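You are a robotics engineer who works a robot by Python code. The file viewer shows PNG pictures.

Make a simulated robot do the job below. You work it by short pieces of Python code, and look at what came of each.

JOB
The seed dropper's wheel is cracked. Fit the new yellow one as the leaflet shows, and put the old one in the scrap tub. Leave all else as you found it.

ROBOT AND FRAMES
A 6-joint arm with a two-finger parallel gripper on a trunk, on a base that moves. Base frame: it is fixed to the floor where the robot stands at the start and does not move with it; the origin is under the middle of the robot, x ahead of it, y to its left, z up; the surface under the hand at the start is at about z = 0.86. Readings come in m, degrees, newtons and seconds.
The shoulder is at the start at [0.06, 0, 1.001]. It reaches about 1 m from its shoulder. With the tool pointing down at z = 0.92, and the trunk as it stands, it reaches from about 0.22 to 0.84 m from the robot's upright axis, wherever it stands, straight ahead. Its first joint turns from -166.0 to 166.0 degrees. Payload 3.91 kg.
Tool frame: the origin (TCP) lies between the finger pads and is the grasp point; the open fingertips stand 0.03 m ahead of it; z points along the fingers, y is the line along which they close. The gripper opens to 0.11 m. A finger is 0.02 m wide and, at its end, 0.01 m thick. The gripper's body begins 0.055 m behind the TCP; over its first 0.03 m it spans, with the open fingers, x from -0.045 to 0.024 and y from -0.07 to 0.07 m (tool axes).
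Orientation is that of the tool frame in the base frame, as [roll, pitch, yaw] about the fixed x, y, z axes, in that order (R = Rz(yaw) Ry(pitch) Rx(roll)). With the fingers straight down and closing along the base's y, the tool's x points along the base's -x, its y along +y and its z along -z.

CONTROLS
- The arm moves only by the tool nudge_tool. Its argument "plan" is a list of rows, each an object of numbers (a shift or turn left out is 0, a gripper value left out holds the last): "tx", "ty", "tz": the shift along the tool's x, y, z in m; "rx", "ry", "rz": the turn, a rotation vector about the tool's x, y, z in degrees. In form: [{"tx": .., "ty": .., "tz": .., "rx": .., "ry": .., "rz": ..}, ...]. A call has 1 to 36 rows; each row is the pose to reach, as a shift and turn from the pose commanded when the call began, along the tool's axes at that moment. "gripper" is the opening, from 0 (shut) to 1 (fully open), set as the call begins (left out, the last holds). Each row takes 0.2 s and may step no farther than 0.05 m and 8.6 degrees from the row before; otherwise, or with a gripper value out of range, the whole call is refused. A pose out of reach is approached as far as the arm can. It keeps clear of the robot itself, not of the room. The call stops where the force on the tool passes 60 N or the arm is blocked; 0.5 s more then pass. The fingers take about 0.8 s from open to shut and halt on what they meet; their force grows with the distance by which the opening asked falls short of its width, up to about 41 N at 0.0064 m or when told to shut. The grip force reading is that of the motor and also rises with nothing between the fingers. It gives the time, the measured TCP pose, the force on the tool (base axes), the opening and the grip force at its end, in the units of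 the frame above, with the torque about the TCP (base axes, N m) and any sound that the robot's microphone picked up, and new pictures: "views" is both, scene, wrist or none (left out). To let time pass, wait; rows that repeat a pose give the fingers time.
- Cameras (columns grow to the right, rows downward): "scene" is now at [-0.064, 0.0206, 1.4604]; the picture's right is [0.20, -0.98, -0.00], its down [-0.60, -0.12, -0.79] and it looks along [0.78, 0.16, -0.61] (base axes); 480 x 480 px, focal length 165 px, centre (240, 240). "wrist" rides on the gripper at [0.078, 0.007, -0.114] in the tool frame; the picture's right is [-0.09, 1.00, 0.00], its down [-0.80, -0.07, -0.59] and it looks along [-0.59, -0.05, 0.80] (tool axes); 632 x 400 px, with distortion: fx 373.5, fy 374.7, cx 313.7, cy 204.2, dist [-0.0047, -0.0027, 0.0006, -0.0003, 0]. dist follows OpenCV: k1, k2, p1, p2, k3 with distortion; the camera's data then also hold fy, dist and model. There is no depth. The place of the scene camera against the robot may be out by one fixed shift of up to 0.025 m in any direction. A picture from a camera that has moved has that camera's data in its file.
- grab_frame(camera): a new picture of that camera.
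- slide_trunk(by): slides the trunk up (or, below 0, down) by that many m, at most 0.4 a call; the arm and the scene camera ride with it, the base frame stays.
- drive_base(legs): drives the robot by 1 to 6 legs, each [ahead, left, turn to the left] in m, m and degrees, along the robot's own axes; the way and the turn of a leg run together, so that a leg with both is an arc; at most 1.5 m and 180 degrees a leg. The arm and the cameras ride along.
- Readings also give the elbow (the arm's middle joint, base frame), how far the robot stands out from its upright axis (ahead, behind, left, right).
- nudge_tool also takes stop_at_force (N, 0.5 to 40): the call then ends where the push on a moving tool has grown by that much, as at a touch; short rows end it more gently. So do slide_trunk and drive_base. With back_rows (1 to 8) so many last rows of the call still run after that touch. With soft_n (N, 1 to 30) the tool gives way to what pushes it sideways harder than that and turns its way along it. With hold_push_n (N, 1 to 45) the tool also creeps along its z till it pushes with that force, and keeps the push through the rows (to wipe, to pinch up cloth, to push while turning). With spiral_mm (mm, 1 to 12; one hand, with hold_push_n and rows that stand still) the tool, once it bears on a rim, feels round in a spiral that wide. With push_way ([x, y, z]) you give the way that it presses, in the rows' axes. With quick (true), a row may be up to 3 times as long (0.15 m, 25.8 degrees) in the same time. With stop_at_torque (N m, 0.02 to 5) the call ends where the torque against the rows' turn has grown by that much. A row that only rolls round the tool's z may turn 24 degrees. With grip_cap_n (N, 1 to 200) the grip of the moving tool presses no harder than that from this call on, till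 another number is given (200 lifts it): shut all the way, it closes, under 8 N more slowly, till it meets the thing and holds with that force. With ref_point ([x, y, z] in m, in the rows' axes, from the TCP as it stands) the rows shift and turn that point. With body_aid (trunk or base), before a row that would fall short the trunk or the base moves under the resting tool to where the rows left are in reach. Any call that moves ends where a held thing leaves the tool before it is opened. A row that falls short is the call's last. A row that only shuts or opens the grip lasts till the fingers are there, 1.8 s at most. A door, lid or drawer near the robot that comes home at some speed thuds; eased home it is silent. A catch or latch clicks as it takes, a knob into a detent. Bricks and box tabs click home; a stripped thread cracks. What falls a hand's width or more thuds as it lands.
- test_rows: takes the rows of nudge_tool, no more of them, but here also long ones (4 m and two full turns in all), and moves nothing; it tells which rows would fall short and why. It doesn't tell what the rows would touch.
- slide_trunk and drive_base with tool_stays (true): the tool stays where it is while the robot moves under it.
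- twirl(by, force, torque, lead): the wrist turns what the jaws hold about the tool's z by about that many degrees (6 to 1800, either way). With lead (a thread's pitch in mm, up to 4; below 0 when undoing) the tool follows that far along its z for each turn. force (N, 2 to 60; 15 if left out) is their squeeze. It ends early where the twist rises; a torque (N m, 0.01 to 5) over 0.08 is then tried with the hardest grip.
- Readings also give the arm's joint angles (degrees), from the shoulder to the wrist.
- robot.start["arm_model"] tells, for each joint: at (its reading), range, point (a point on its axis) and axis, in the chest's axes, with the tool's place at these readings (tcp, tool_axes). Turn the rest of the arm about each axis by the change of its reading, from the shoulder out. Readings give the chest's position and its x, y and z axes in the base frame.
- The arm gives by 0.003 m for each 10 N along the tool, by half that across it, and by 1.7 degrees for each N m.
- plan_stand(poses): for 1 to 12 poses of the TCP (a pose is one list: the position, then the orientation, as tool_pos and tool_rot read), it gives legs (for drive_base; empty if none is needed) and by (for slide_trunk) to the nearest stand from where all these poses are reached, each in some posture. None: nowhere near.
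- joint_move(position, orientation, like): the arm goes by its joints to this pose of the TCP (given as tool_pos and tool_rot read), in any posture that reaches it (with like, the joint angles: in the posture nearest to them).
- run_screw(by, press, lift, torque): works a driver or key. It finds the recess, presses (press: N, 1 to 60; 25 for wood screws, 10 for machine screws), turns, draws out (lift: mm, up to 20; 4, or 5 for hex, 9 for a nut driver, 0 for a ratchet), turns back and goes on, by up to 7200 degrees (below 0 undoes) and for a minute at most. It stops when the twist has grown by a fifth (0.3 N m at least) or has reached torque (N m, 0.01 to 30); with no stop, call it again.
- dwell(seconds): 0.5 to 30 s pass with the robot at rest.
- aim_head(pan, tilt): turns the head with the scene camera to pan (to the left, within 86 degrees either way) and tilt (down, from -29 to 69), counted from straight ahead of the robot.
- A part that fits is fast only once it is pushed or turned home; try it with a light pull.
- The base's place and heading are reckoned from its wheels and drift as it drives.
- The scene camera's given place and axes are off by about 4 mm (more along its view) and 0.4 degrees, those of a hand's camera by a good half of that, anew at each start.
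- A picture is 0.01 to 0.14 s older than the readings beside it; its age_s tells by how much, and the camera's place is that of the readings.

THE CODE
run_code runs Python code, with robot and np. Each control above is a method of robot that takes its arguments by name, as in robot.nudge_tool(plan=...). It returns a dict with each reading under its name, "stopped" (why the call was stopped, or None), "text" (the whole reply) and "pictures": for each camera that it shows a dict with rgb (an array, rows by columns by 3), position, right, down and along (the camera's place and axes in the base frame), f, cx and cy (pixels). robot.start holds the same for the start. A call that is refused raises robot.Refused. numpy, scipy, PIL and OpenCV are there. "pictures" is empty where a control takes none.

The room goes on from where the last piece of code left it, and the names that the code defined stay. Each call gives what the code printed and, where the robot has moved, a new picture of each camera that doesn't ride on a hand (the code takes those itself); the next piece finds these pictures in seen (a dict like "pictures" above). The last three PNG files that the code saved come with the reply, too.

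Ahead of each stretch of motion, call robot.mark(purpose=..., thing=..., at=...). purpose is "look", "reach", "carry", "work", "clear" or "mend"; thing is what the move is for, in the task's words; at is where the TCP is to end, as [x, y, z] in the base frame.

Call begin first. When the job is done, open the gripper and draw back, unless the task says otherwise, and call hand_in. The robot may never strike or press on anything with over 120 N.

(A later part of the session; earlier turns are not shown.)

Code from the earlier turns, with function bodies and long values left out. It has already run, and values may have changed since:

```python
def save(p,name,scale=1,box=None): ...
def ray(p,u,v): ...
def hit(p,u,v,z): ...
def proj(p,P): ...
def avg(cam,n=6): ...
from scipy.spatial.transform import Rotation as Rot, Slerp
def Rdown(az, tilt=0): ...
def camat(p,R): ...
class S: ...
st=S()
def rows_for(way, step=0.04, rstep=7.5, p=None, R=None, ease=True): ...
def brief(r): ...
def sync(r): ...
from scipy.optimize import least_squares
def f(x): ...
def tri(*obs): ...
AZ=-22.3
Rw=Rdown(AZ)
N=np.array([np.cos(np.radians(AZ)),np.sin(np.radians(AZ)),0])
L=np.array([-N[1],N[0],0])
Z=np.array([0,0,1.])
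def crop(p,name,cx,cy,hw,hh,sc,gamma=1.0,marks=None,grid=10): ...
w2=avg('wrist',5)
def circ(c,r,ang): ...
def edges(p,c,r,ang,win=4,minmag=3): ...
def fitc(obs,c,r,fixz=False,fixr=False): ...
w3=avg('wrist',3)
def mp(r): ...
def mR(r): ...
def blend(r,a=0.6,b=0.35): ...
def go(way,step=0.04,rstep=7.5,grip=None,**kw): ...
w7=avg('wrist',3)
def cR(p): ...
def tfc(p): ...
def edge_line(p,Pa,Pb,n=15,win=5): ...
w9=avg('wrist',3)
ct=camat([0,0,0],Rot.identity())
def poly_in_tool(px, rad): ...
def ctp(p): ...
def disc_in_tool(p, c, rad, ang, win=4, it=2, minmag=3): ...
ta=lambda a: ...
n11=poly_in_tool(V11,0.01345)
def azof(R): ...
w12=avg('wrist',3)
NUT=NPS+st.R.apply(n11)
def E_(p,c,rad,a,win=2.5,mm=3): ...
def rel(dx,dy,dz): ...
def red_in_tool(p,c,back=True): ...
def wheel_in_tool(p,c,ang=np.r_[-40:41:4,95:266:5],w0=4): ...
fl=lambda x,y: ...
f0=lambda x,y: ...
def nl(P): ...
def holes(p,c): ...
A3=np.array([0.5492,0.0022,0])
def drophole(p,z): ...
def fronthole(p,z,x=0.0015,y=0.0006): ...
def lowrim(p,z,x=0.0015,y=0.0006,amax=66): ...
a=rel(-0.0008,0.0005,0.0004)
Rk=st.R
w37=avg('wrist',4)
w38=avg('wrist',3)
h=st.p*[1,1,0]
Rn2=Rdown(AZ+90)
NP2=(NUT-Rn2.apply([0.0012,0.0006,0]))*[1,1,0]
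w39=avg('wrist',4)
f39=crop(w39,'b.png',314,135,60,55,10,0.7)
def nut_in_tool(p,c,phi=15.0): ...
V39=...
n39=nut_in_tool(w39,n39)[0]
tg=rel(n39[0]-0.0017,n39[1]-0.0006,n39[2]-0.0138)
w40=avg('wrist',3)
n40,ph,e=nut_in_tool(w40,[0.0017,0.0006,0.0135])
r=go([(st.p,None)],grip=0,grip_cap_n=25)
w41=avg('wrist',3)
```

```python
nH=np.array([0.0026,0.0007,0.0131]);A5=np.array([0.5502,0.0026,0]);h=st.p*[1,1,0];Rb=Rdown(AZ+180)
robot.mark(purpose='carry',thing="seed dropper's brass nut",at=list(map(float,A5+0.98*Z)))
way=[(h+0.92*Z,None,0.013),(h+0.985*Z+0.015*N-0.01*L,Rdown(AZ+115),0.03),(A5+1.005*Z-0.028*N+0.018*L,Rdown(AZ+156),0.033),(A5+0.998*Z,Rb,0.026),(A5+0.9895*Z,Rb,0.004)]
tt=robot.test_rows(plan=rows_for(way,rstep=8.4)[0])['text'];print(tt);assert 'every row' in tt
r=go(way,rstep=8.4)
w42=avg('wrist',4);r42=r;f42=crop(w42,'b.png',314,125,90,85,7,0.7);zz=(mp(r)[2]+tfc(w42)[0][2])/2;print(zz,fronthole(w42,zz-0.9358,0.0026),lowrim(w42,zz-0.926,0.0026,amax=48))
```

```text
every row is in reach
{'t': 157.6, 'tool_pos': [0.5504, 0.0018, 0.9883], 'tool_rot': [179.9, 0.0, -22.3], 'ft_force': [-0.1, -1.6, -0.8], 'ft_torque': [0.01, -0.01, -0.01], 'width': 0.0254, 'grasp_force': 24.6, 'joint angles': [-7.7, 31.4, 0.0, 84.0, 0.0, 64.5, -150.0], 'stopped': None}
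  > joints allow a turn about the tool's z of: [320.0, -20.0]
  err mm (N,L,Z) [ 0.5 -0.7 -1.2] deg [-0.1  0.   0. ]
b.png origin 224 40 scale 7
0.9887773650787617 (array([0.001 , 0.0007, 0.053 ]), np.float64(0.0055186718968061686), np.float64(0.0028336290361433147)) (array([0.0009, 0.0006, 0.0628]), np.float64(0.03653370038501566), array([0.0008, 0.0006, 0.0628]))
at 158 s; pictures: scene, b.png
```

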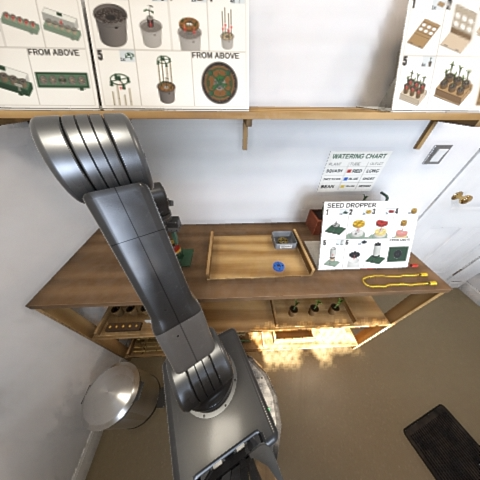

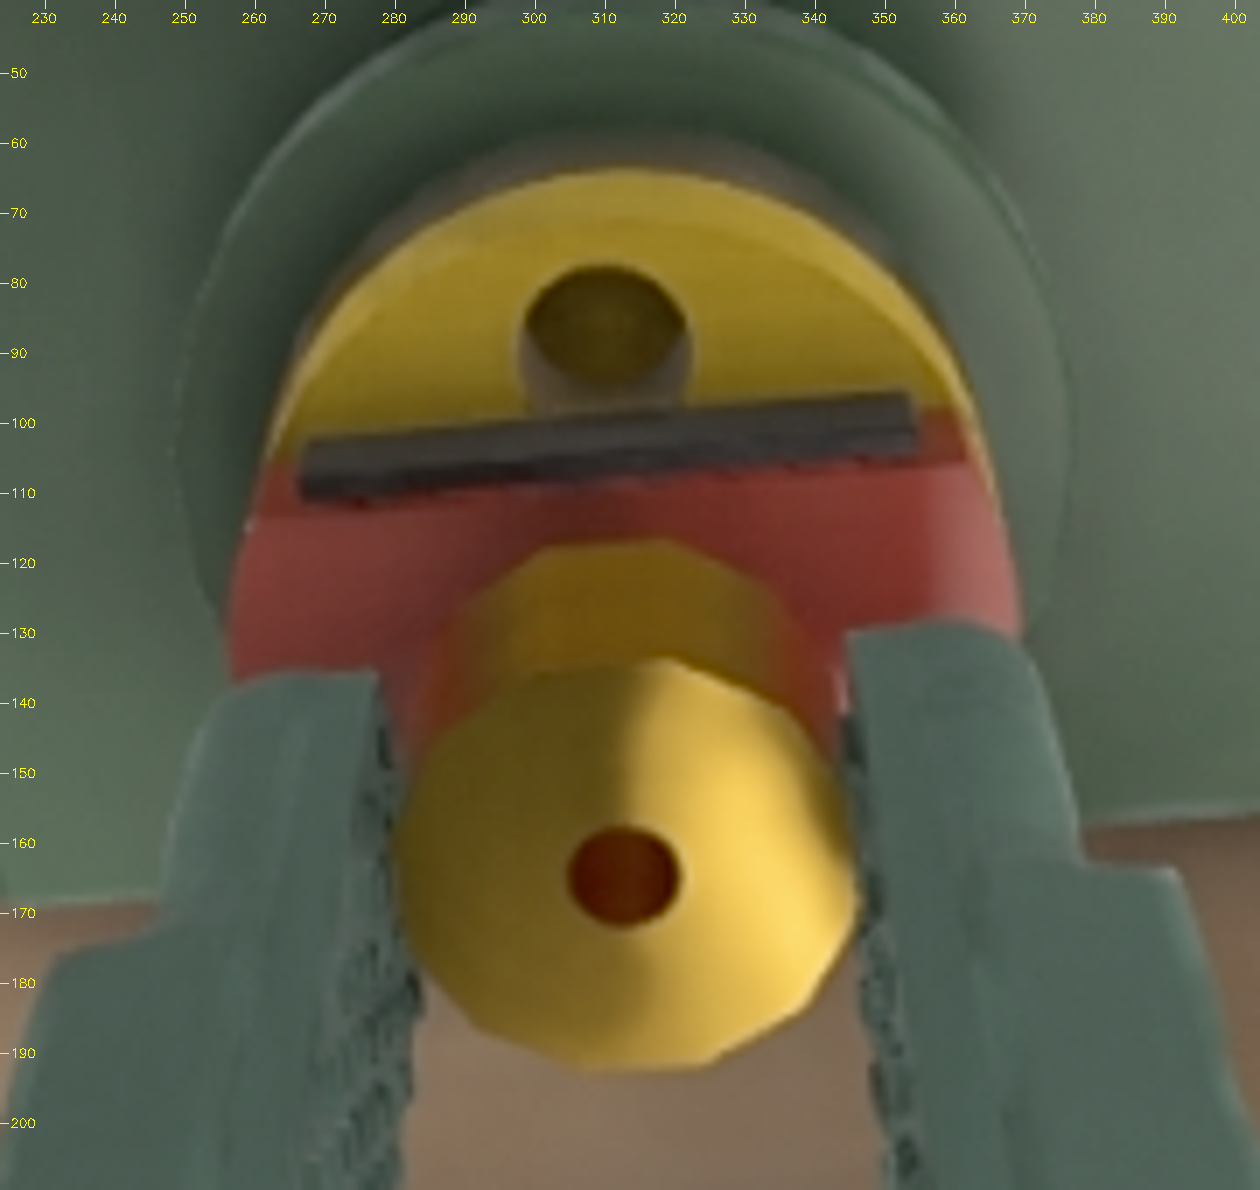

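```python
a=rel(-0.0015,0.0,0.0008);Rk=st.R
r=go([(a,None),(a-0.013*Z,None,0.0015)],stop_at_force=2.5)
if r['stopped']: st.R=Rk;st.p=np.r_[a[:2],mp(r)[2]]
w43=avg('wrist',4);r43=r;f43=crop(w43,'b.png',314,125,90,85,7,0.7);zz=(mp(r)[2]+tfc(w43)[0][2])/2;print(zz,fronthole(w43,zz-0.9358,0.0026),lowrim(w43,zz-0.926,0.0026,amax=48),nut_in_tool(w43,nH))
```

```text
{'t': 159.0, 'tool_pos': [0.5493, 0.0026, 0.9868], 'tool_rot': [179.9, 0.0, -22.3], 'ft_force': [-0.5, 0.0, 0.2], 'ft_torque': [-0.03, 0.04, -0.01], 'width': 0.0254, 'grasp_force': 24.1, 'joint angles': [-8.0, 31.4, 0.0, 84.4, 0.0, 64.1, -149.6], 'stopped': "stopped in row 5: the force on the tool changed by as much as was asked; the commanded pose now lies on the row's line, as far along as the tool got"}
  > joints allow a turn about the tool's z of: [320.0, -20.0]
  > stopped in row 5: the force on the tool changed by as much as was asked; the commanded pose now lies on the row's line, as far along as the tool got
  err mm (N,L,Z) [0. 0. 0.] deg [0. 0. 0.]
b.png origin 224 40 scale 7
0.9859728659475278 (array([0.0029, 0.0019, 0.0502]), np.float64(0.005536802711065069), np.float64(0.035448096969216934)) (array([0.0027, 0.0019, 0.06  ]), np.float64(0.035057545377439187), array([0.0026, 0.0018, 0.0605])) (array([0.0026, 0.0007, 0.0132]), np.float64(15.448215637280978), np.float64(0.03680952827339514))
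at 159 s; pictures: scene, b.png
```

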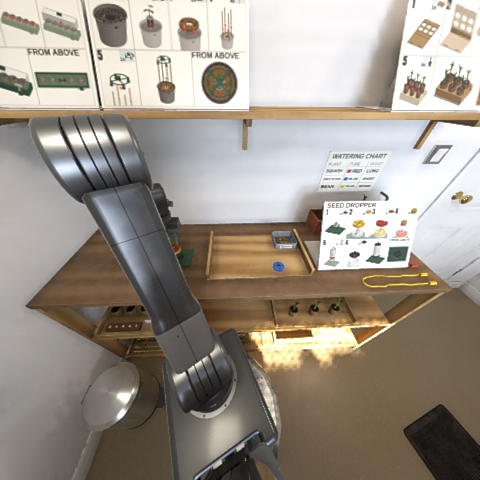

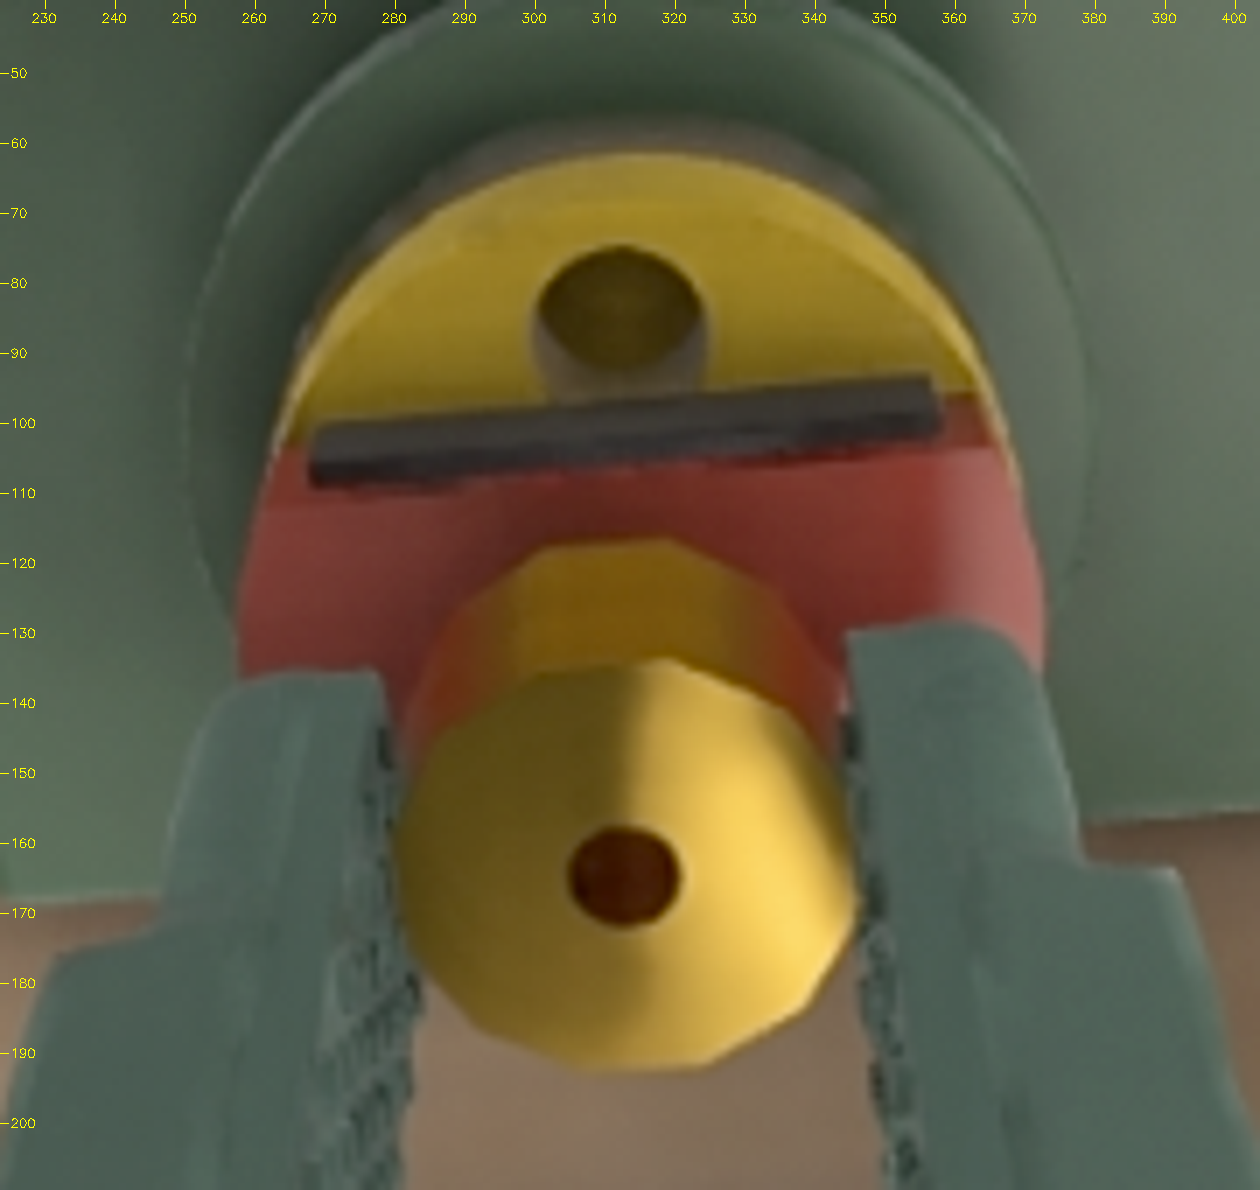

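```python
a=rel(0.0,0.0011,-0.0003);Rk=st.R
r=go([(a,None),(a,None),(a-0.011*Z,None,0.0012)],stop_at_force=2.5)
if r['stopped']: st.R=Rk;st.p=np.r_[a[:2],mp(r)[2]]
w44=avg('wrist',4);r44=r;f44=crop(w44,'b.png',314,125,90,85,7,0.7);zz=(mp(r)[2]+tfc(w44)[0][2])/2;print(zz,fronthole(w44,zz-0.9358,0.0026),lowrim(w44,zz-0.926,0.0026,amax=48),nut_in_tool(w44,nH))
```

```text
{'t': 160.4, 'tool_pos': [0.5488, 0.0032, 0.9871], 'tool_rot': [179.9, 0.0, -22.3], 'ft_force': [-0.5, -0.1, -0.7], 'ft_torque': [0.0, -0.01, 0.01], 'width': 0.0254, 'grasp_force': 24.1, 'joint angles': [-8.0, 31.3, 0.0, 84.6, 0.0, 64.0, -149.7], 'stopped': "stopped in row 4: the force on the tool changed by as much as was asked; the commanded pose now lies on the row's line, as far along as the tool got"}
  > joints allow a turn about the tool's z of: [320.0, -20.0]
  > stopped in row 4: the force on the tool changed by as much as was asked; the commanded pose now lies on the row's line, as far along as the tool got
  err mm (N,L,Z) [0. 0. 0.] deg [0. 0. 0.]
b.png origin 224 40 scale 7
0.9869640294028377 (array([0.004 , 0.001 , 0.0512]), np.float64(0.005529235768453736), np.float64(0.04691825945198026)) (array([0.0038, 0.001 , 0.061 ]), np.float64(0.04149530866716378), array([0.0038, 0.001 , 0.061 ])) (array([0.0026, 0.0007, 0.0132]), np.float64(15.493331632767193), np.float64(0.04080328230641594))
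at 160 s; pictures: scene, b.png
```

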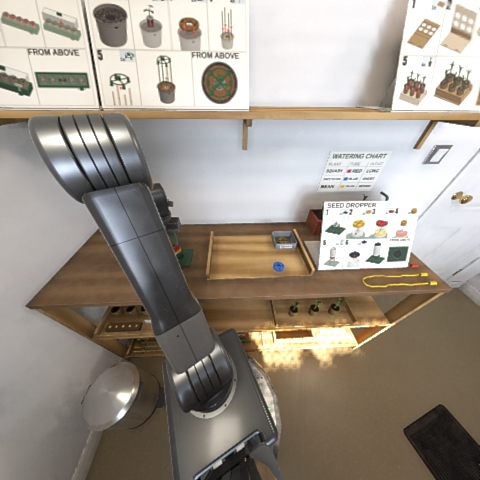

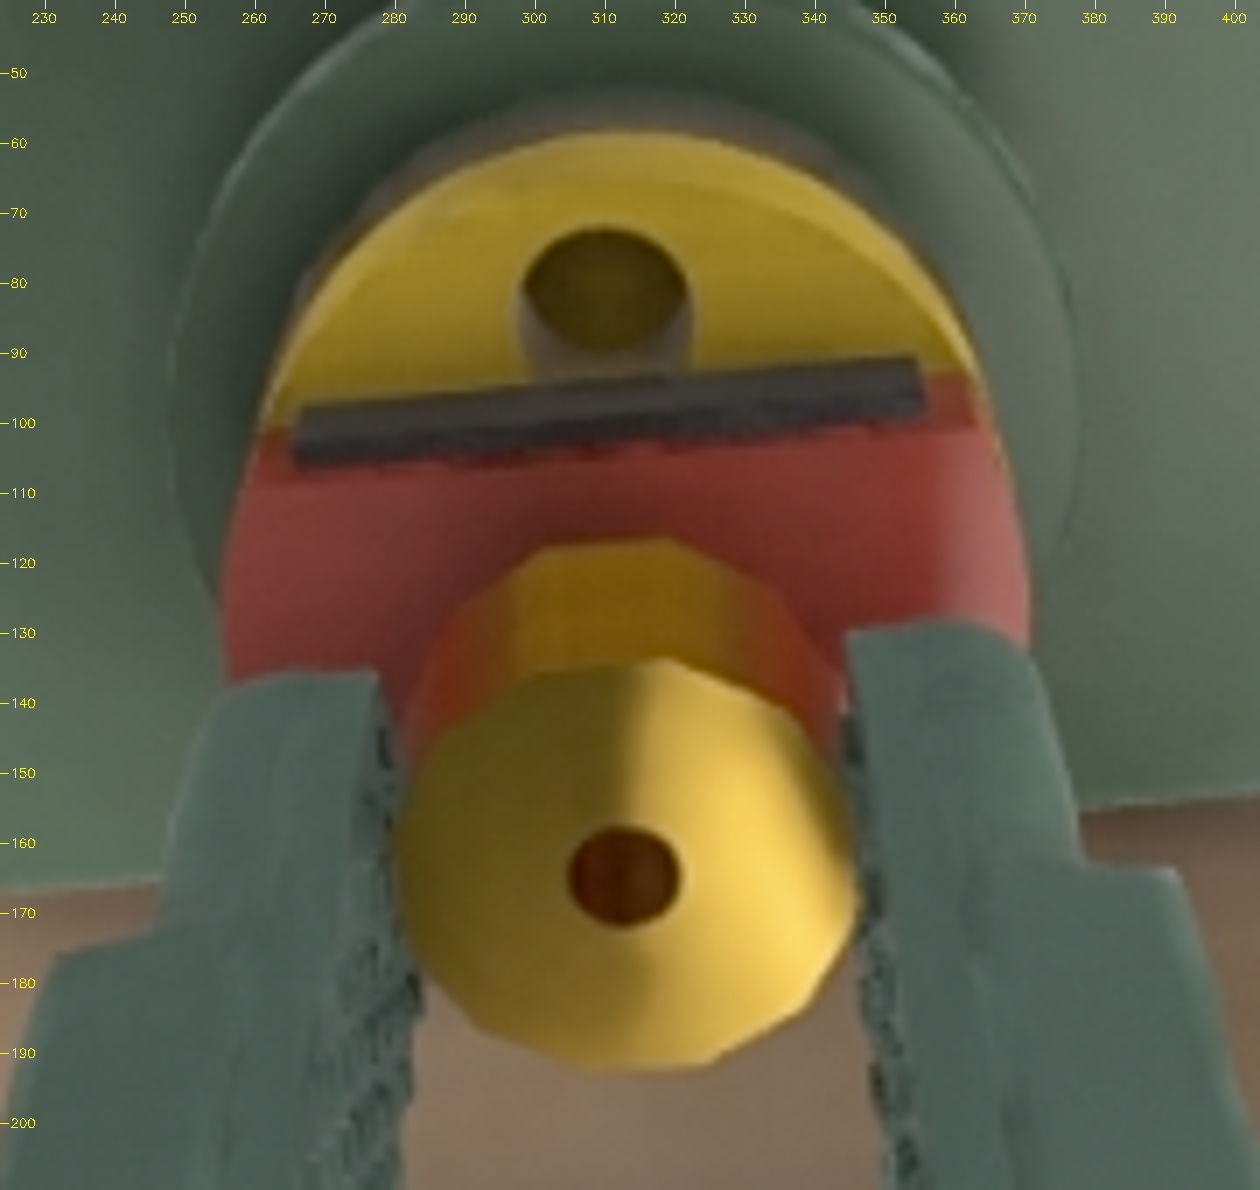

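```python
a=rel(0.001,0.0002,0.0)
r=go([(a,None)])
r=robot.nudge_tool(plan=[dict(tz=0.0)]*3,hold_push_n=4,spiral_mm=2);brief(r)
w45=avg('wrist',4);r45=r;f45=crop(w45,'b.png',314,125,90,85,7,0.7);zz=(mp(r)[2]+tfc(w45)[0][2])/2;print(zz,fronthole(w45,zz-0.9358,0.0026),lowrim(w45,zz-0.926,0.0026,amax=48),nut_in_tool(w45,nH))
```

```text
{'t': 160.9, 'tool_pos': [0.5494, 0.0014, 0.9868], 'tool_rot': [179.9, 0.0, -22.3], 'ft_force': [-0.1, -0.1, 0.4], 'ft_torque': [-0.02, 0.02, 0.01], 'width': 0.0254, 'grasp_force': 24.2, 'joint angles': [-7.9, 31.3, 0.0, 84.5, 0.0, 64.1, -149.8], 'stopped': None}
  > joints allow a turn about the tool's z of: [320.0, -20.0]
  err mm (N,L,Z) [ 0.2 -0.1 -0.3] deg [-0.1  0.   0. ]
{'t': 171.5, 'tool_pos': [0.5499, 0.0019, 0.9803], 'tool_rot': [-179.5, 0.1, -22.3], 'ft_force': [-0.2, 2.4, 0.2], 'ft_torque': [0.07, -0.01, 0.01], 'width': 0.0254, 'grasp_force': 24.1, 'joint angles': [-7.6, 31.9, 0.0, 84.8, 0.6, 63.1, -150.3], 'stopped': 'stopped in row 3: it sank and bears again, or is held from two sides; the commanded pose is now the measured one'}
  > mean force: [-0.47, -0.14, 2.36]
  > joints allow a turn about the tool's z of: [320.0, -20.0]
  > the tool went since the first touch: [0.0, -0.0007, 0.0002]
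  > stopped in row 3: it sank and bears again, or is held from two sides; the commanded pose is now the measured one
b.png origin 224 40 scale 7
0.9802459153655919 (array([0.0023, 0.0005, 0.0444]), np.float64(0.005561555550511488), np.float64(0.01771351927091786)) (array([0.0022, 0.0005, 0.0542]), np.float64(0.03632104173516282), array([0.0023, 0.0005, 0.0539])) (array([0.0024, 0.0006, 0.0135]), np.float64(15.363606687850208), np.float64(0.05823600869554486))
at 172 s; pictures: scene, b.png
```

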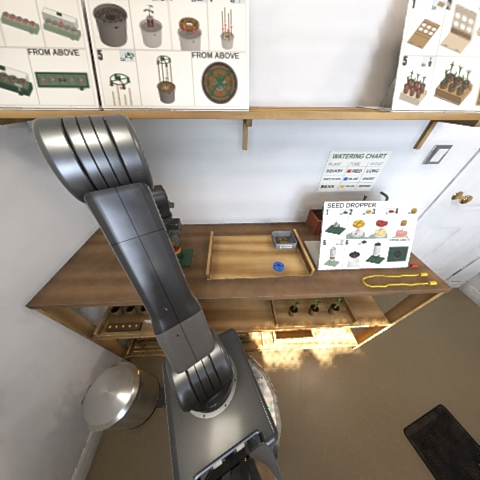

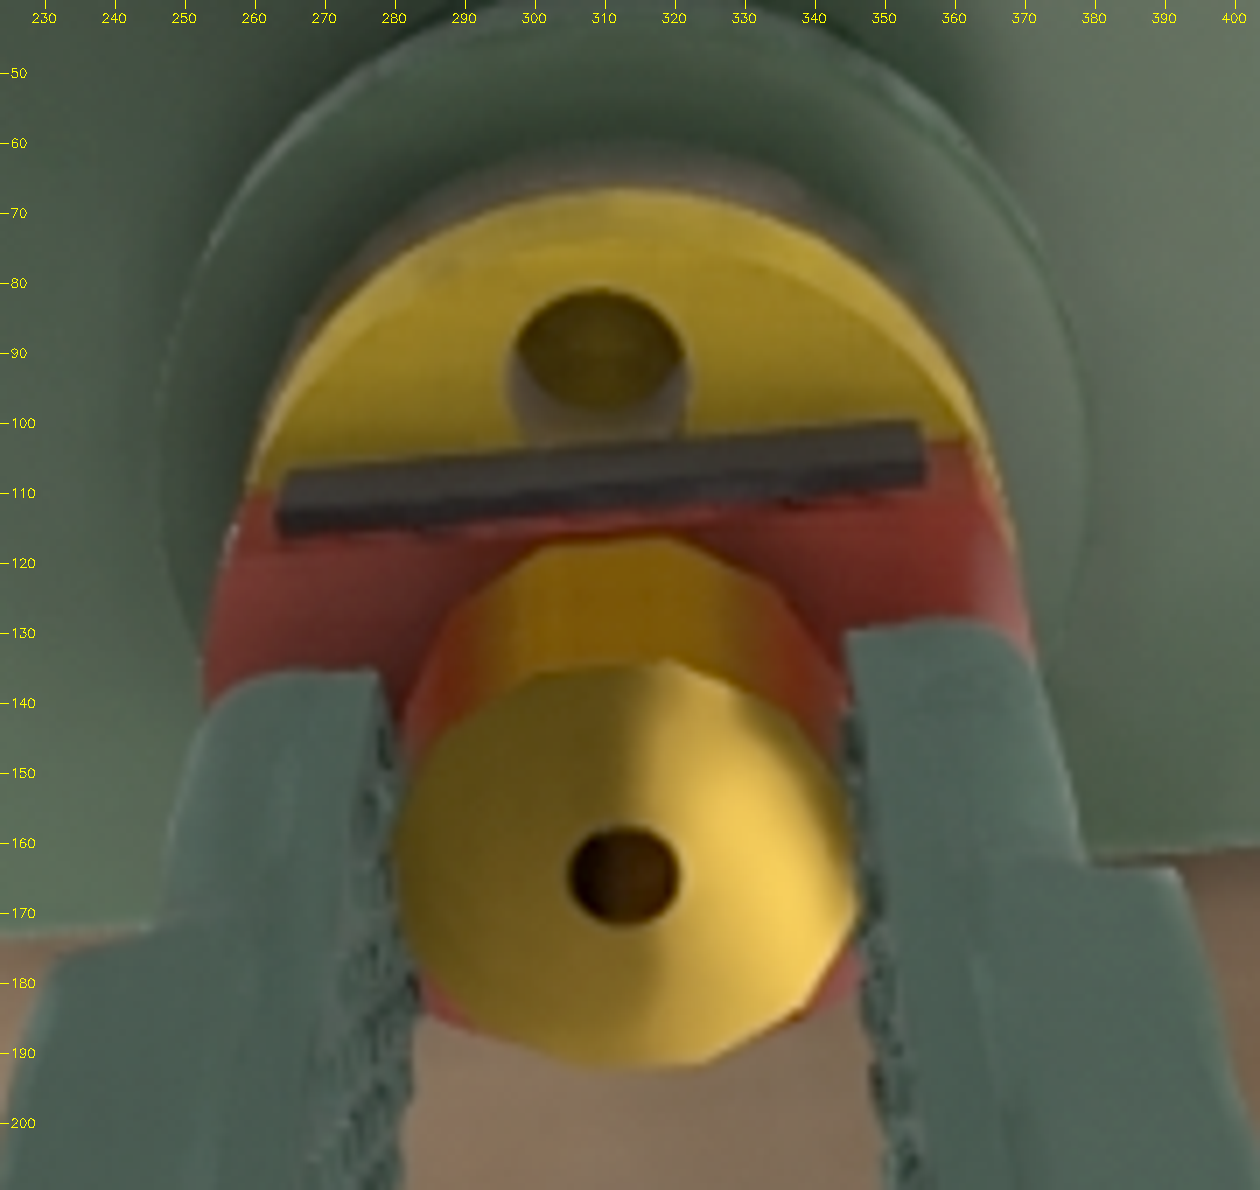

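```python
robot.mark(purpose='work',thing="seed dropper's brass nut",at=[0.55,0.002,0.975])
Rc=Rot.concatenate([mR(r),tfc(w45)[1]]).mean();dR=Rc.inv()*Rb;print(dR.as_rotvec(degrees=True))
rows=[]
for a in [6]+list(np.linspace(6,300,16)[1:]):
    rv=(dR*Rot.from_euler('z',a,degrees=True)).as_rotvec(degrees=True);rows.append(dict(rx=float(rv[0]),ry=float(rv[1]),rz=float(rv[2])))
try:
    r=robot.nudge_tool(plan=rows,hold_push_n=3,stop_at_torque=0.15)
except robot.Refused as ex:
    print('refused',ex)
    r=robot.nudge_tool(plan=[dict(rz=float(a)) for a in np.arange(20,301,20)],hold_push_n=3,stop_at_torque=0.15)
brief(r)
w46=avg('wrist',4);r46=r;f46=crop(w46,'b.png',314,125,90,85,7,0.7);zz=(mp(r)[2]+tfc(w46)[0][2])/2;print(zz,lowrim(w46,zz-0.926,0.0026,amax=48),nut_in_tool(w46,nH))
```

```text
[-0.5373  0.124  -0.0382]
{'t': 175.2, 'tool_pos': [0.5501, 0.0023, 0.979], 'tool_rot': [179.9, 0.2, 37.5], 'ft_force': [0.7, 1.6, 1.7], 'ft_torque': [0.04, -0.02, 0.03], 'width': 0.0254, 'grasp_force': 24.1, 'joint angles': [-7.8, 32.1, 0.0, 84.8, 0.0, 63.2, 150.3], 'stopped': None}
  > joints allow a turn about the tool's z of: [20.0, -320.0]
b.png origin 224 40 scale 7
0.9791354486487489 (array([0.0021, 0.0006, 0.0531]), np.float64(0.040972164552139506), array([0.002 , 0.0006, 0.0535])) (array([0.0023, 0.0006, 0.0135]), np.float64(15.618675414057591), np.float64(0.038030061232489226))
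at 175 s; pictures: scene, b.png
```

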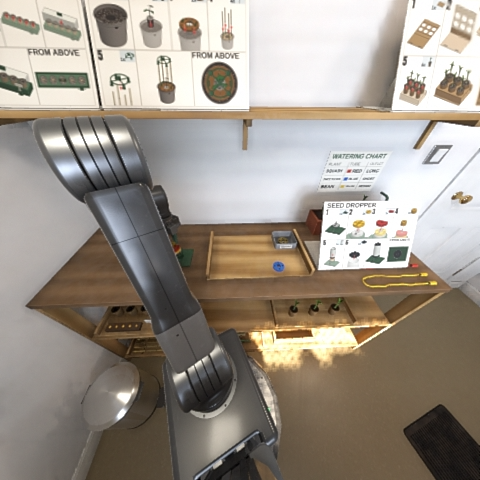

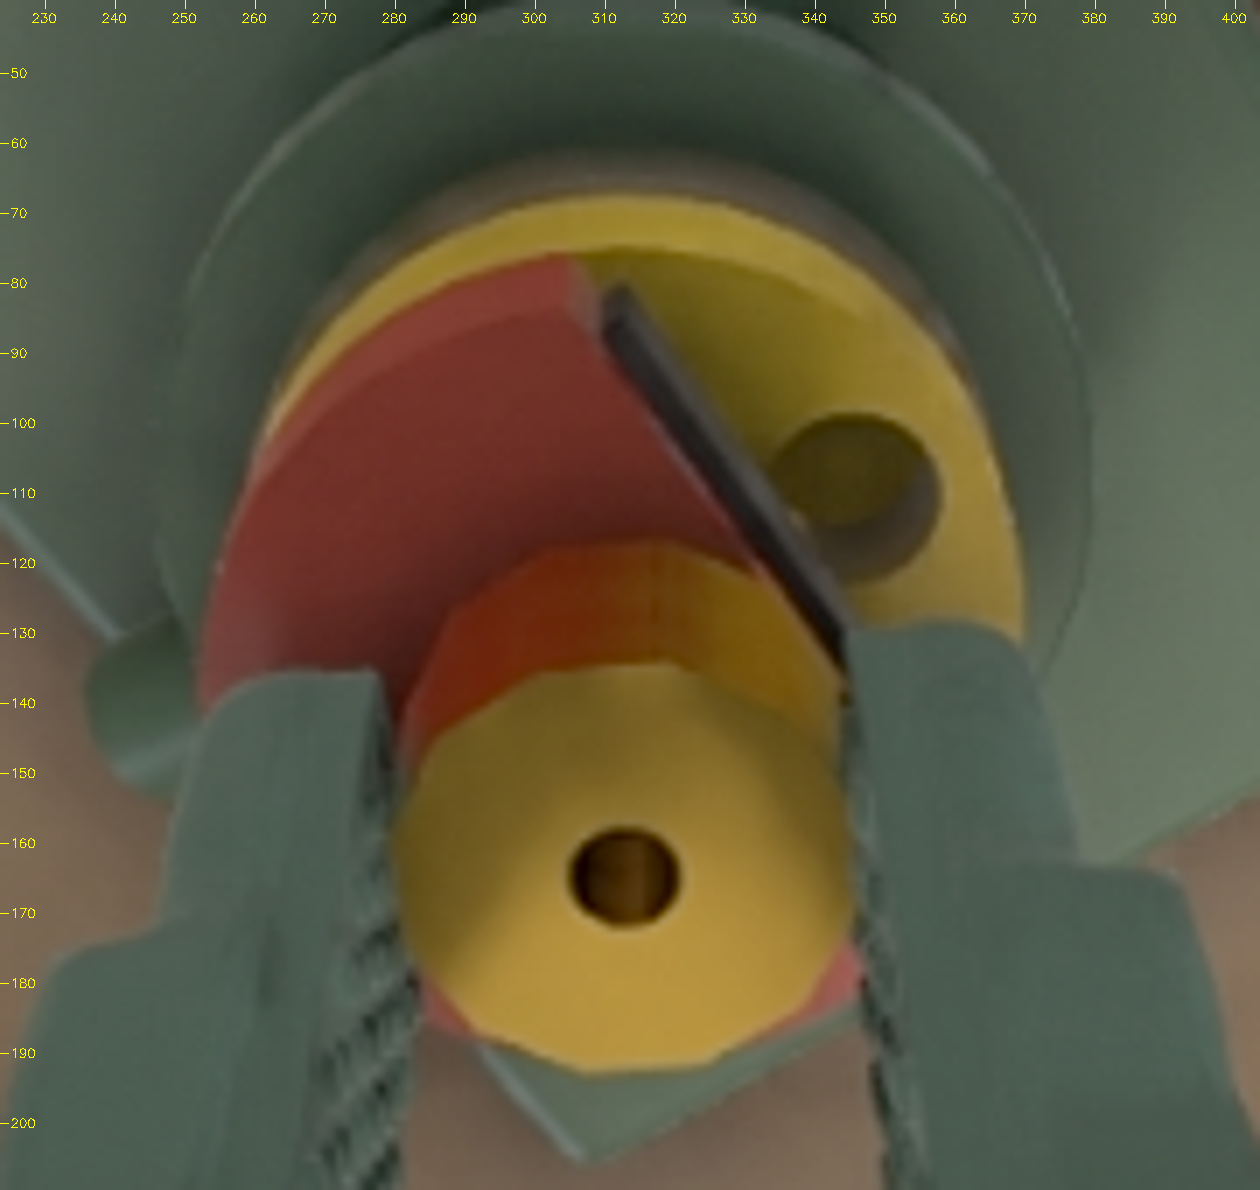

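```python
r=robot.twirl(by=1500,force=20,torque=0.3,lead=1.15);brief(r)
w47=avg('wrist',4);r47=r;f47=crop(w47,'b.png',314,140,90,80,7,0.7);save(w47,'a.png',2);zz=(mp(r)[2]+tfc(w47)[0][2])/2;print(zz,lowrim(w47,zz-0.926,0.002,amax=48),nut_in_tool(w47,nH))
```

```text
{'t': 235.7, 'tool_pos': [0.5512, 0.0018, 0.9761], 'tool_rot': [179.8, -0.1, -99.7], 'ft_force': [1.0, -0.8, 0.9], 'ft_torque': [0.01, -0.01, -0.01], 'width': 0.0403, 'grasp_force': 0.0, 'joint angles': [-7.9, 32.4, 0.0, 84.8, -0.1, 63.0, -72.3], 'stopped': 'the twist at the wrist rose to the torque asked for'}
  > mean force: [0.25, -0.23, -0.99]
  > fingers rolled: 1154.0
  > strokes: 10
  > stopped: the twist at the wrist rose to the torque asked for
b.png origin 224 60 scale 7
0.9763717038761777 (array([0.0023, 0.0006, 0.0504]), np.float64(0.03840886468520904), array([0.0024, 0.0006, 0.0501])) (array([0.0026, 0.0007, 0.0135]), np.float64(13.58854033363385), np.float64(0.03800721042430434))
at 236 s; pictures: scene, b.png, a.png
```

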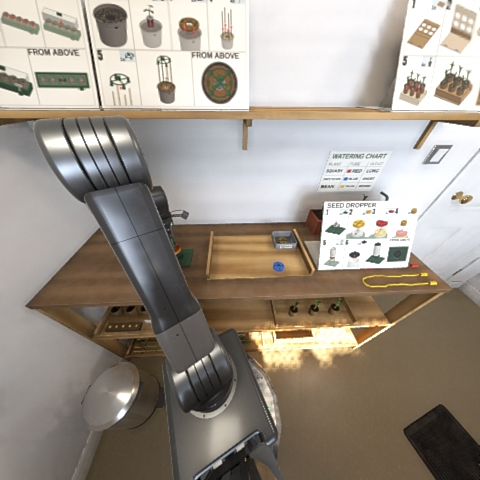

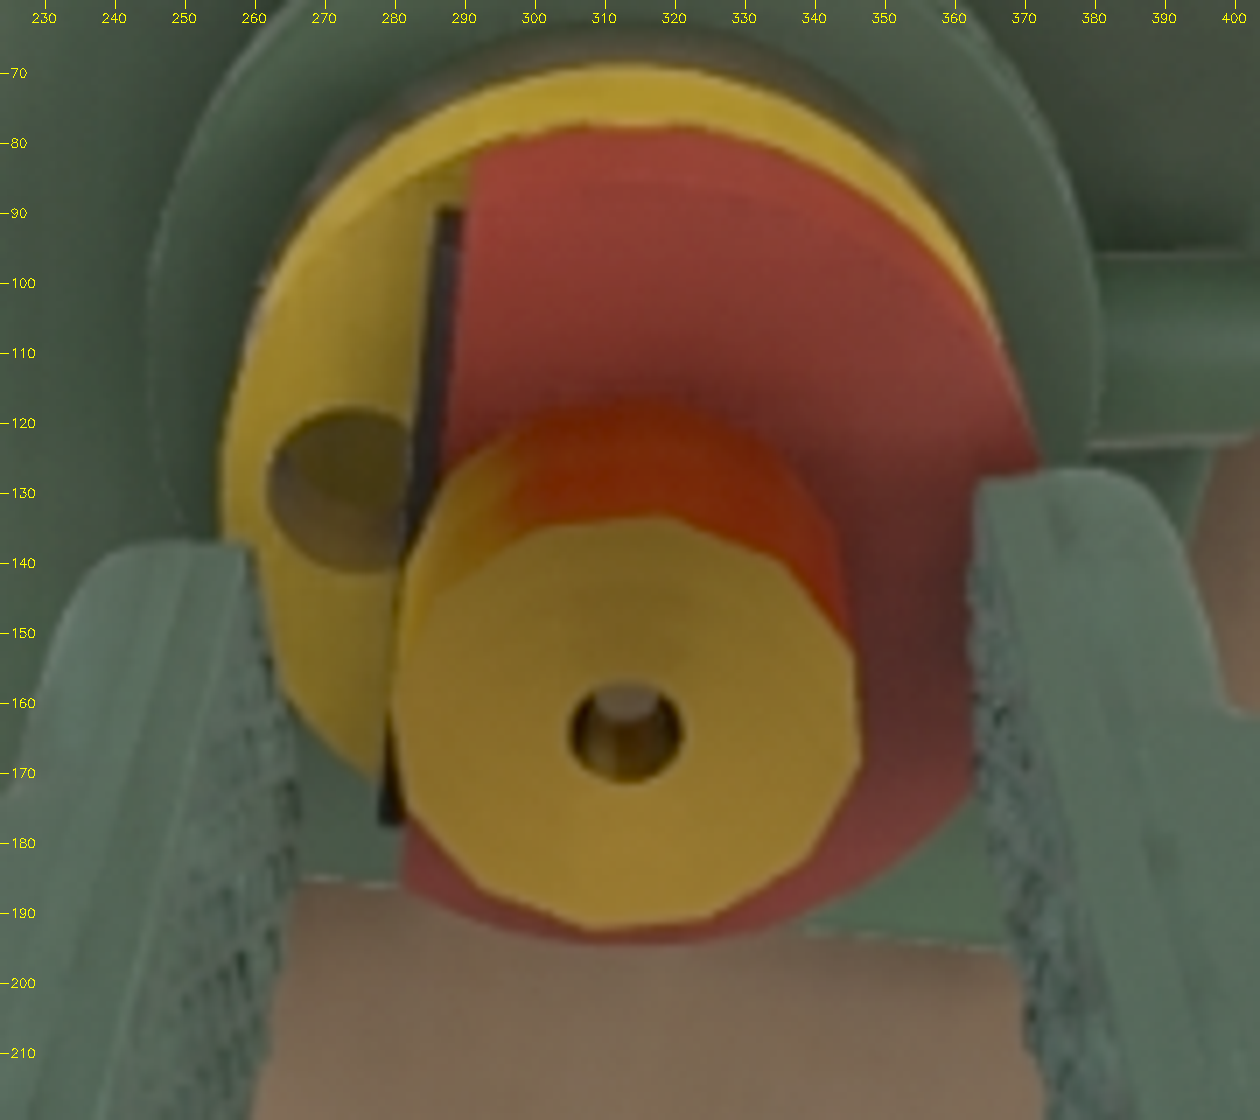

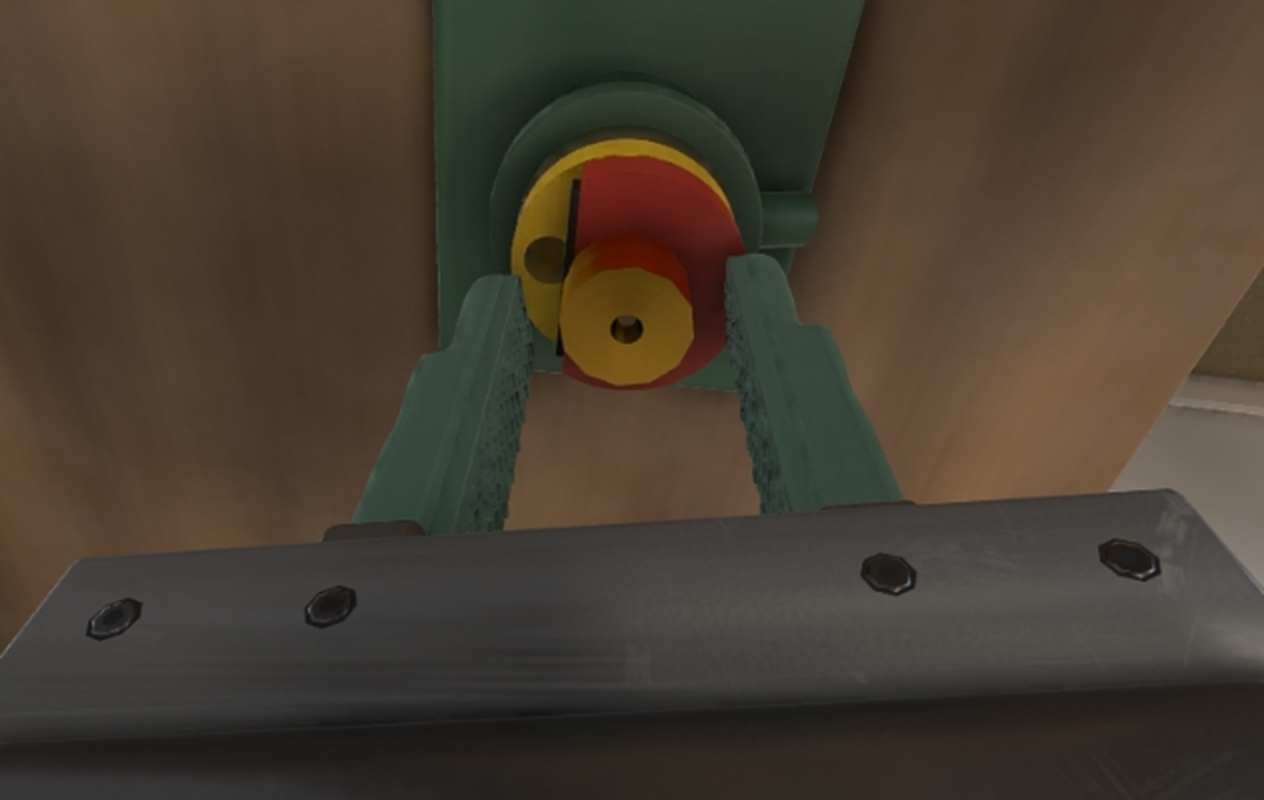

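```python
def lid_in_tool(p,c,ang,rad=0.02978):
    cam=ctp(p);c=np.array(c,float)
    for win in(5,2):
        E=edges(cam,c,rad,ta(ang),win=win,minmag=2);c,_,e=fitc([(cam,E)],c,rad,fixr=True)
    return c,e
print('w2',lid_in_tool(w2,[0.006,0,0.02],np.r_[85:276:4]))
for nm,p in(('w3',w3),('w7',w7)):print(nm,lid_in_tool(p,[0.001,0,-0.018],np.r_[80:128:2,232:280:2]))
st.p=(mp(r)+tfc(w47)[0])/2;st.R=Rot.concatenate([mR(r),tfc(w47)[1]]).mean();print(azof(st.R)-AZ)
h=st.p*[1,1,0];H2=np.array([0.5827,0.1937,0])
robot.mark(purpose='clear',thing="seed dropper's brass nut",at=list(map(float,h+1.0*Z)))
robot.mark(purpose='reach',thing="seed dropper's hopper",at=list(map(float,H2+0.961*Z)))
r=go([(h+1.0*Z,None,0.012),(h+1.04*Z+0.04*L-0.008*N,Rdown(AZ+78),0.03),(H2+1.045*Z-0.025*L+0.005*N,Rdown(AZ+24),0.036),(H2+1.03*Z,Rdown(AZ+8),0.02),(H2+1.005*Z,Rw,0.01)],rstep=8.4,grip=0.74)
w48=avg('wrist',4);r48=r;save(w48,'a.png',2);print(lid_in_tool(w48,[0.001,0,0.025],np.r_[85:276:4]))
```

```text
w2 (array([0.0058, 0.0005, 0.0205]), np.float64(0.036485736159837245))
w3 (array([-0.    , -0.0006, -0.0183]), np.float64(0.034468443434245224))
w7 (array([-0.0005,  0.0005, -0.0186]), np.float64(0.03252818746288591))
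102.63104303326217
{'t': 240.2, 'tool_pos': [0.5825, 0.1963, 1.005], 'tool_rot': [-179.7, -0.1, 157.7], 'ft_force': [1.0, 0.4, -0.2], 'ft_torque': [0.02, 0.02, 0.01], 'width': 0.0818, 'grasp_force': 0.0, 'joint angles': [-27.3, 38.2, 0.0, 69.9, -0.1, 72.0, 49.6], 'stopped': None}
  > joints allow a turn about the tool's z of: [120.0, -220.0]
  err mm (N,L,Z) [-1.2  2.3  0. ] deg [-0.3  0.1  0. ]
(array([-0.0019, -0.0014,  0.0262]), np.float64(0.040468090706848384))
at 240 s; pictures: scene, a.png
```

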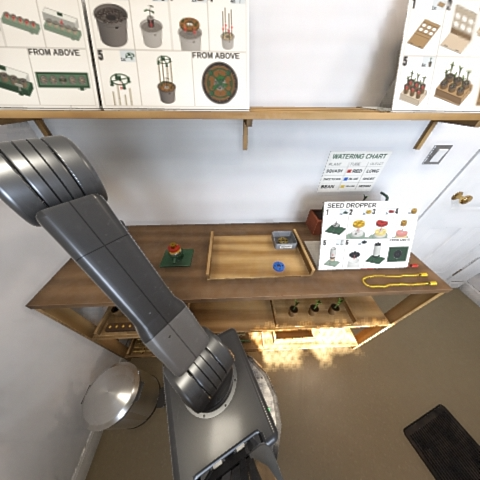

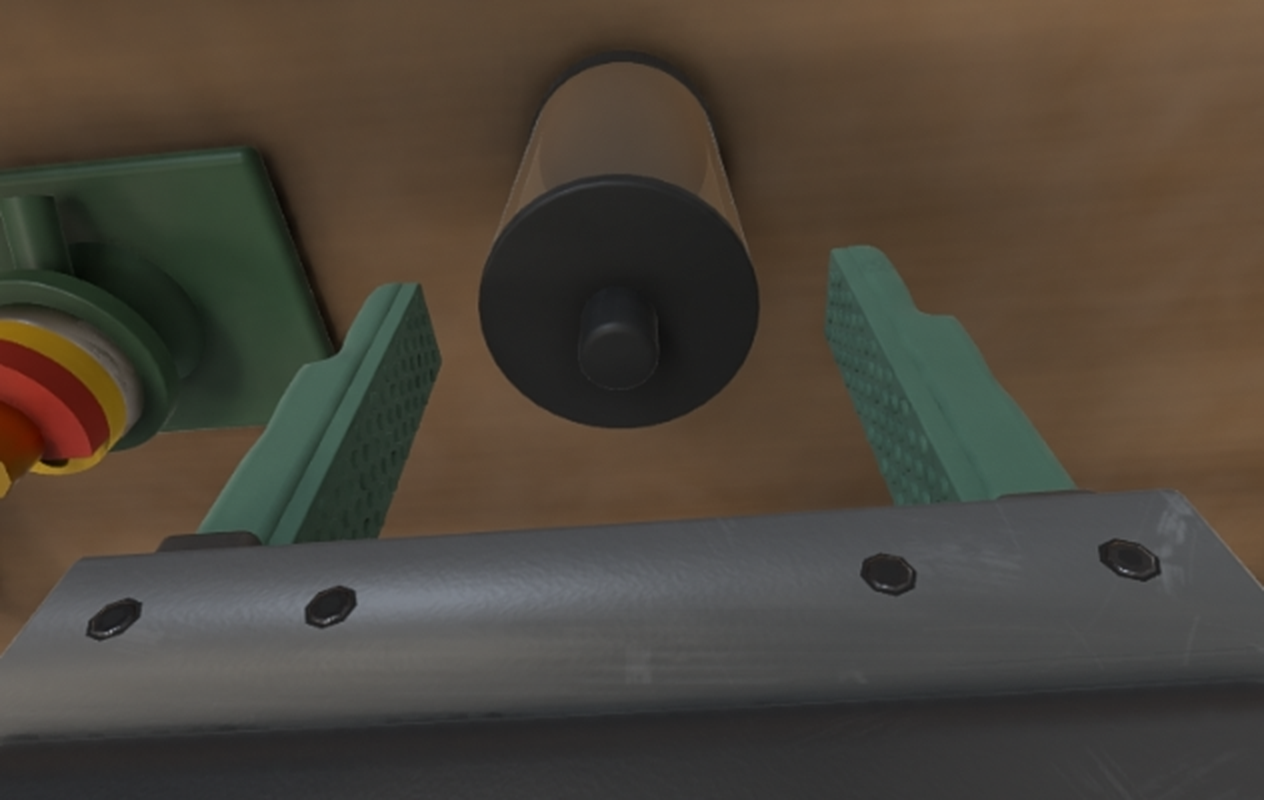

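```python
st.p=st.p-0.001*N+0.002*L
st.R=Rot.from_rotvec(-0.15*N,degrees=True)*st.R
tg=rel(-0.0019-0.0008,-0.0014-0.0005,0.0262+0.0182)
r=go([(tg+0.008*Z,Rw,0.013),(tg,Rw,0.004)])
w49=avg('wrist',3);r49=r;c49,e=lid_in_tool(w49,[0.001,0.0005,-0.018],np.r_[80:128:2,232:280:2]);print(c49,e)
assert abs(c49[1]-0.0005)<0.0015 and abs(c49[0]-0.0008)<0.002
r=go([(st.p,None)],grip=0,grip_cap_n=30)
w50=avg('wrist',3);r50=r;save(w50,'a.png',2)
assert 0.056<r['width']<0.062
h=st.p*[1,1,0];A6=(0.5066+c49[0])*N+(0.2111-0.0005)*L
robot.mark(purpose='carry',thing="seed dropper's hopper",at=list(map(float,A6+1.011*Z)))
r=go([(h+0.99*Z,None,0.015),(h+1.05*Z-0.025*L+0.005*N,None,0.033),(A6+1.076*Z+0.09*L-0.018*N,None,0.036),(A6+1.076*Z+0.015*L-0.003*N,None,0.028),(A6+1.07*Z,None,0.008),(A6+1.063*Z,None,0.004)])
w51=avg('wrist',4);r51=r;save(w51,'b.png',2);crop(w51,'c.png',314,70,90,70,7,0.7)
```

```text
{'t': 241.6, 'tool_pos': [0.5823, 0.1916, 0.96], 'tool_rot': [179.9, -0.1, 157.7], 'ft_force': [-1.1, 0.1, -0.1], 'ft_torque': [-0.03, 0.02, -0.03], 'width': 0.0818, 'grasp_force': 0.0, 'joint angles': [-26.7, 40.9, 0.0, 73.3, 0.2, 65.7, 48.9], 'stopped': None}
  > joints allow a turn about the tool's z of: [120.0, -220.0]
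  err mm (N,L,Z) [-1.3 -2.1 -0.6] deg [ 0.1  0.1 -0. ]
[ 0.0045  0.0039 -0.0232] 0.021518004843797123
Traceback (most recent call last):
  File "code59", line 7, in <module>
    assert abs(c49[1]-0.0005)<0.0015 and abs(c49[0]-0.0008)<0.002
           ^^^^^^^^^^^^^^^^^^^^^^^^^^^^^^^^^^^^^^^^^^^^^^^^^^^^^^
AssertionError
at 242 s; pictures: scene
```

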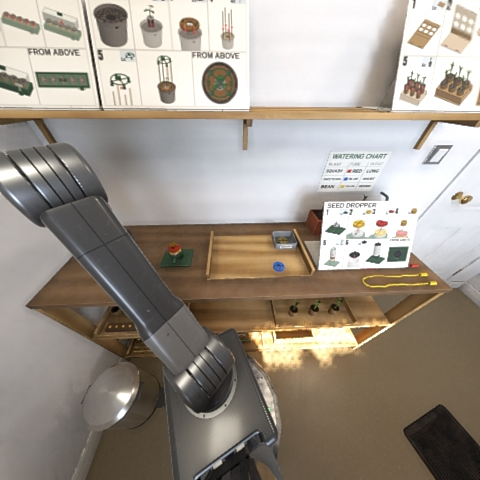

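```python
c49,e=lid_in_tool(w49,[0.000,0.0028,-0.019],np.r_[80:128:2,232:280:2]);print(c49,e);save(w49,'a.png',2)
```

```text
[ 0.0008  0.0023 -0.019 ] 0.027287296633718428
at 242 s; pictures: a.png
```

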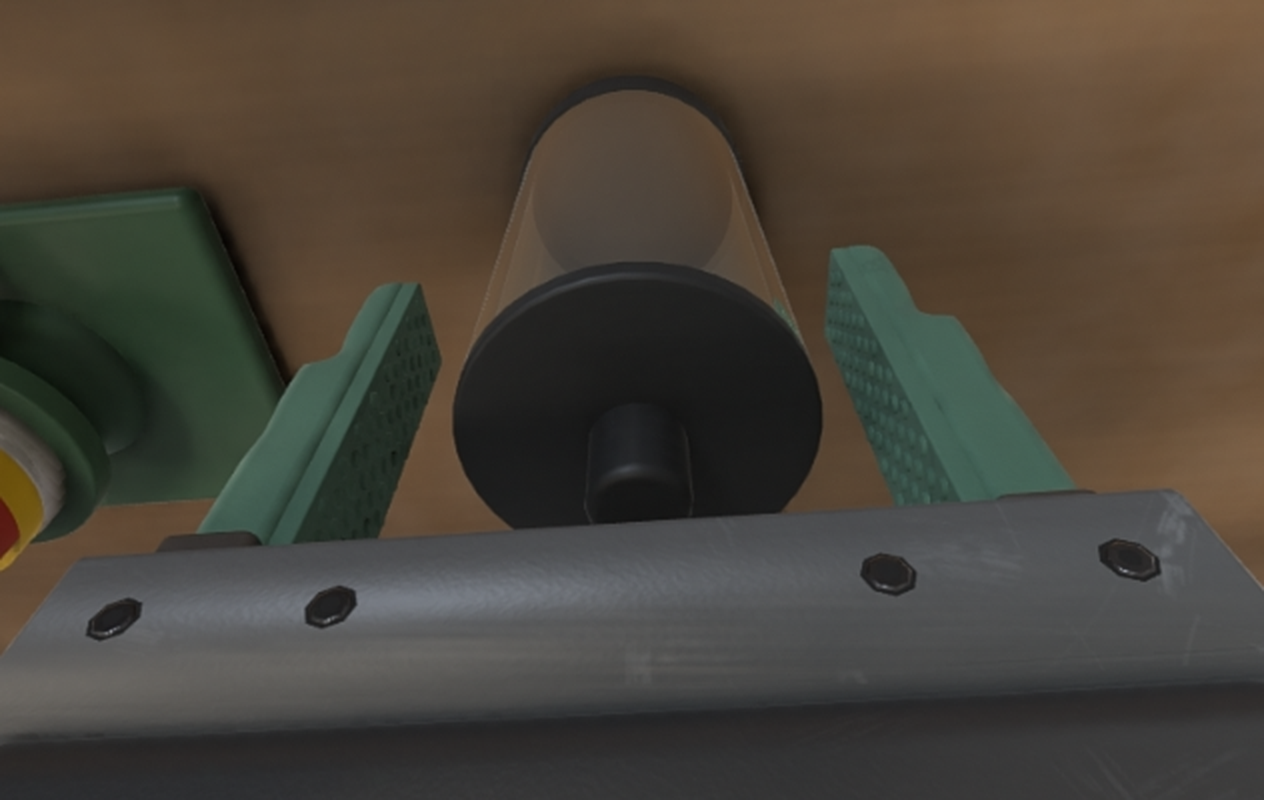

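```python
st.p=st.p-0.0007*N-0.0013*L
r=go([(rel(0,0.0015,0),None)],grip=0,grip_cap_n=30)
w50=avg('wrist',3);r50=r;save(w50,'a.png',2)
assert 0.056<r['width']<0.062
h=st.p*[1,1,0];A6=(0.5066+c49[0])*N+(0.2111-0.0005)*L
robot.mark(purpose='carry',thing="seed dropper's hopper",at=list(map(float,A6+1.011*Z)))
r=go([(h+0.99*Z,None,0.015),(h+1.05*Z-0.025*L+0.005*N,None,0.033),(A6+1.076*Z+0.09*L-0.018*N,None,0.036),(A6+1.076*Z+0.015*L-0.003*N,None,0.028),(A6+1.07*Z,None,0.008),(A6+1.046*Z,None,0.006)])
w51=avg('wrist',4);r51=r;save(w51,'b.png',2);crop(w51,'c.png',314,70,90,70,7,0.7);print(tfc(w51)[0])
```

```text
{'t': 242.7, 'tool_pos': [0.5841, 0.1927, 0.9605], 'tool_rot': [-180.0, 0.2, 157.6], 'ft_force': [-0.3, -0.8, 1.7], 'ft_torque': [0.06, 0.04, 0.0], 'width': 0.0596, 'grasp_force': 24.1, 'joint angles': [-26.9, 41.1, 0.0, 72.9, -0.1, 65.9, 49.3], 'stopped': None}
  > joints allow a turn about the tool's z of: [120.0, -220.0]
  err mm (N,L,Z) [ 0.7 -0.6 -0.1] deg [-0.  -0.2 -0.1]
{'t': 247.1, 'tool_pos': [0.5483, 0.0015, 1.0454], 'tool_rot': [179.8, 0.2, 157.8], 'ft_force': [0.6, 0.5, -0.9], 'ft_torque': [-0.03, 0.0, -0.02], 'width': 0.0597, 'grasp_force': 24.8, 'joint angles': [-7.7, 27.4, 0.0, 80.0, 0.3, 72.4, 29.9], 'stopped': None}
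  > joints allow a turn about the tool's z of: [140.0, -200.0]
  err mm (N,L,Z) [-0.6 -1.2 -0.6] deg [ 0.2 -0.2  0.1]
c.png origin 224 0 scale 7
[0.548  0.0008 1.0445]
at 247 s; pictures: scene, a.png, b.png, c.png
```

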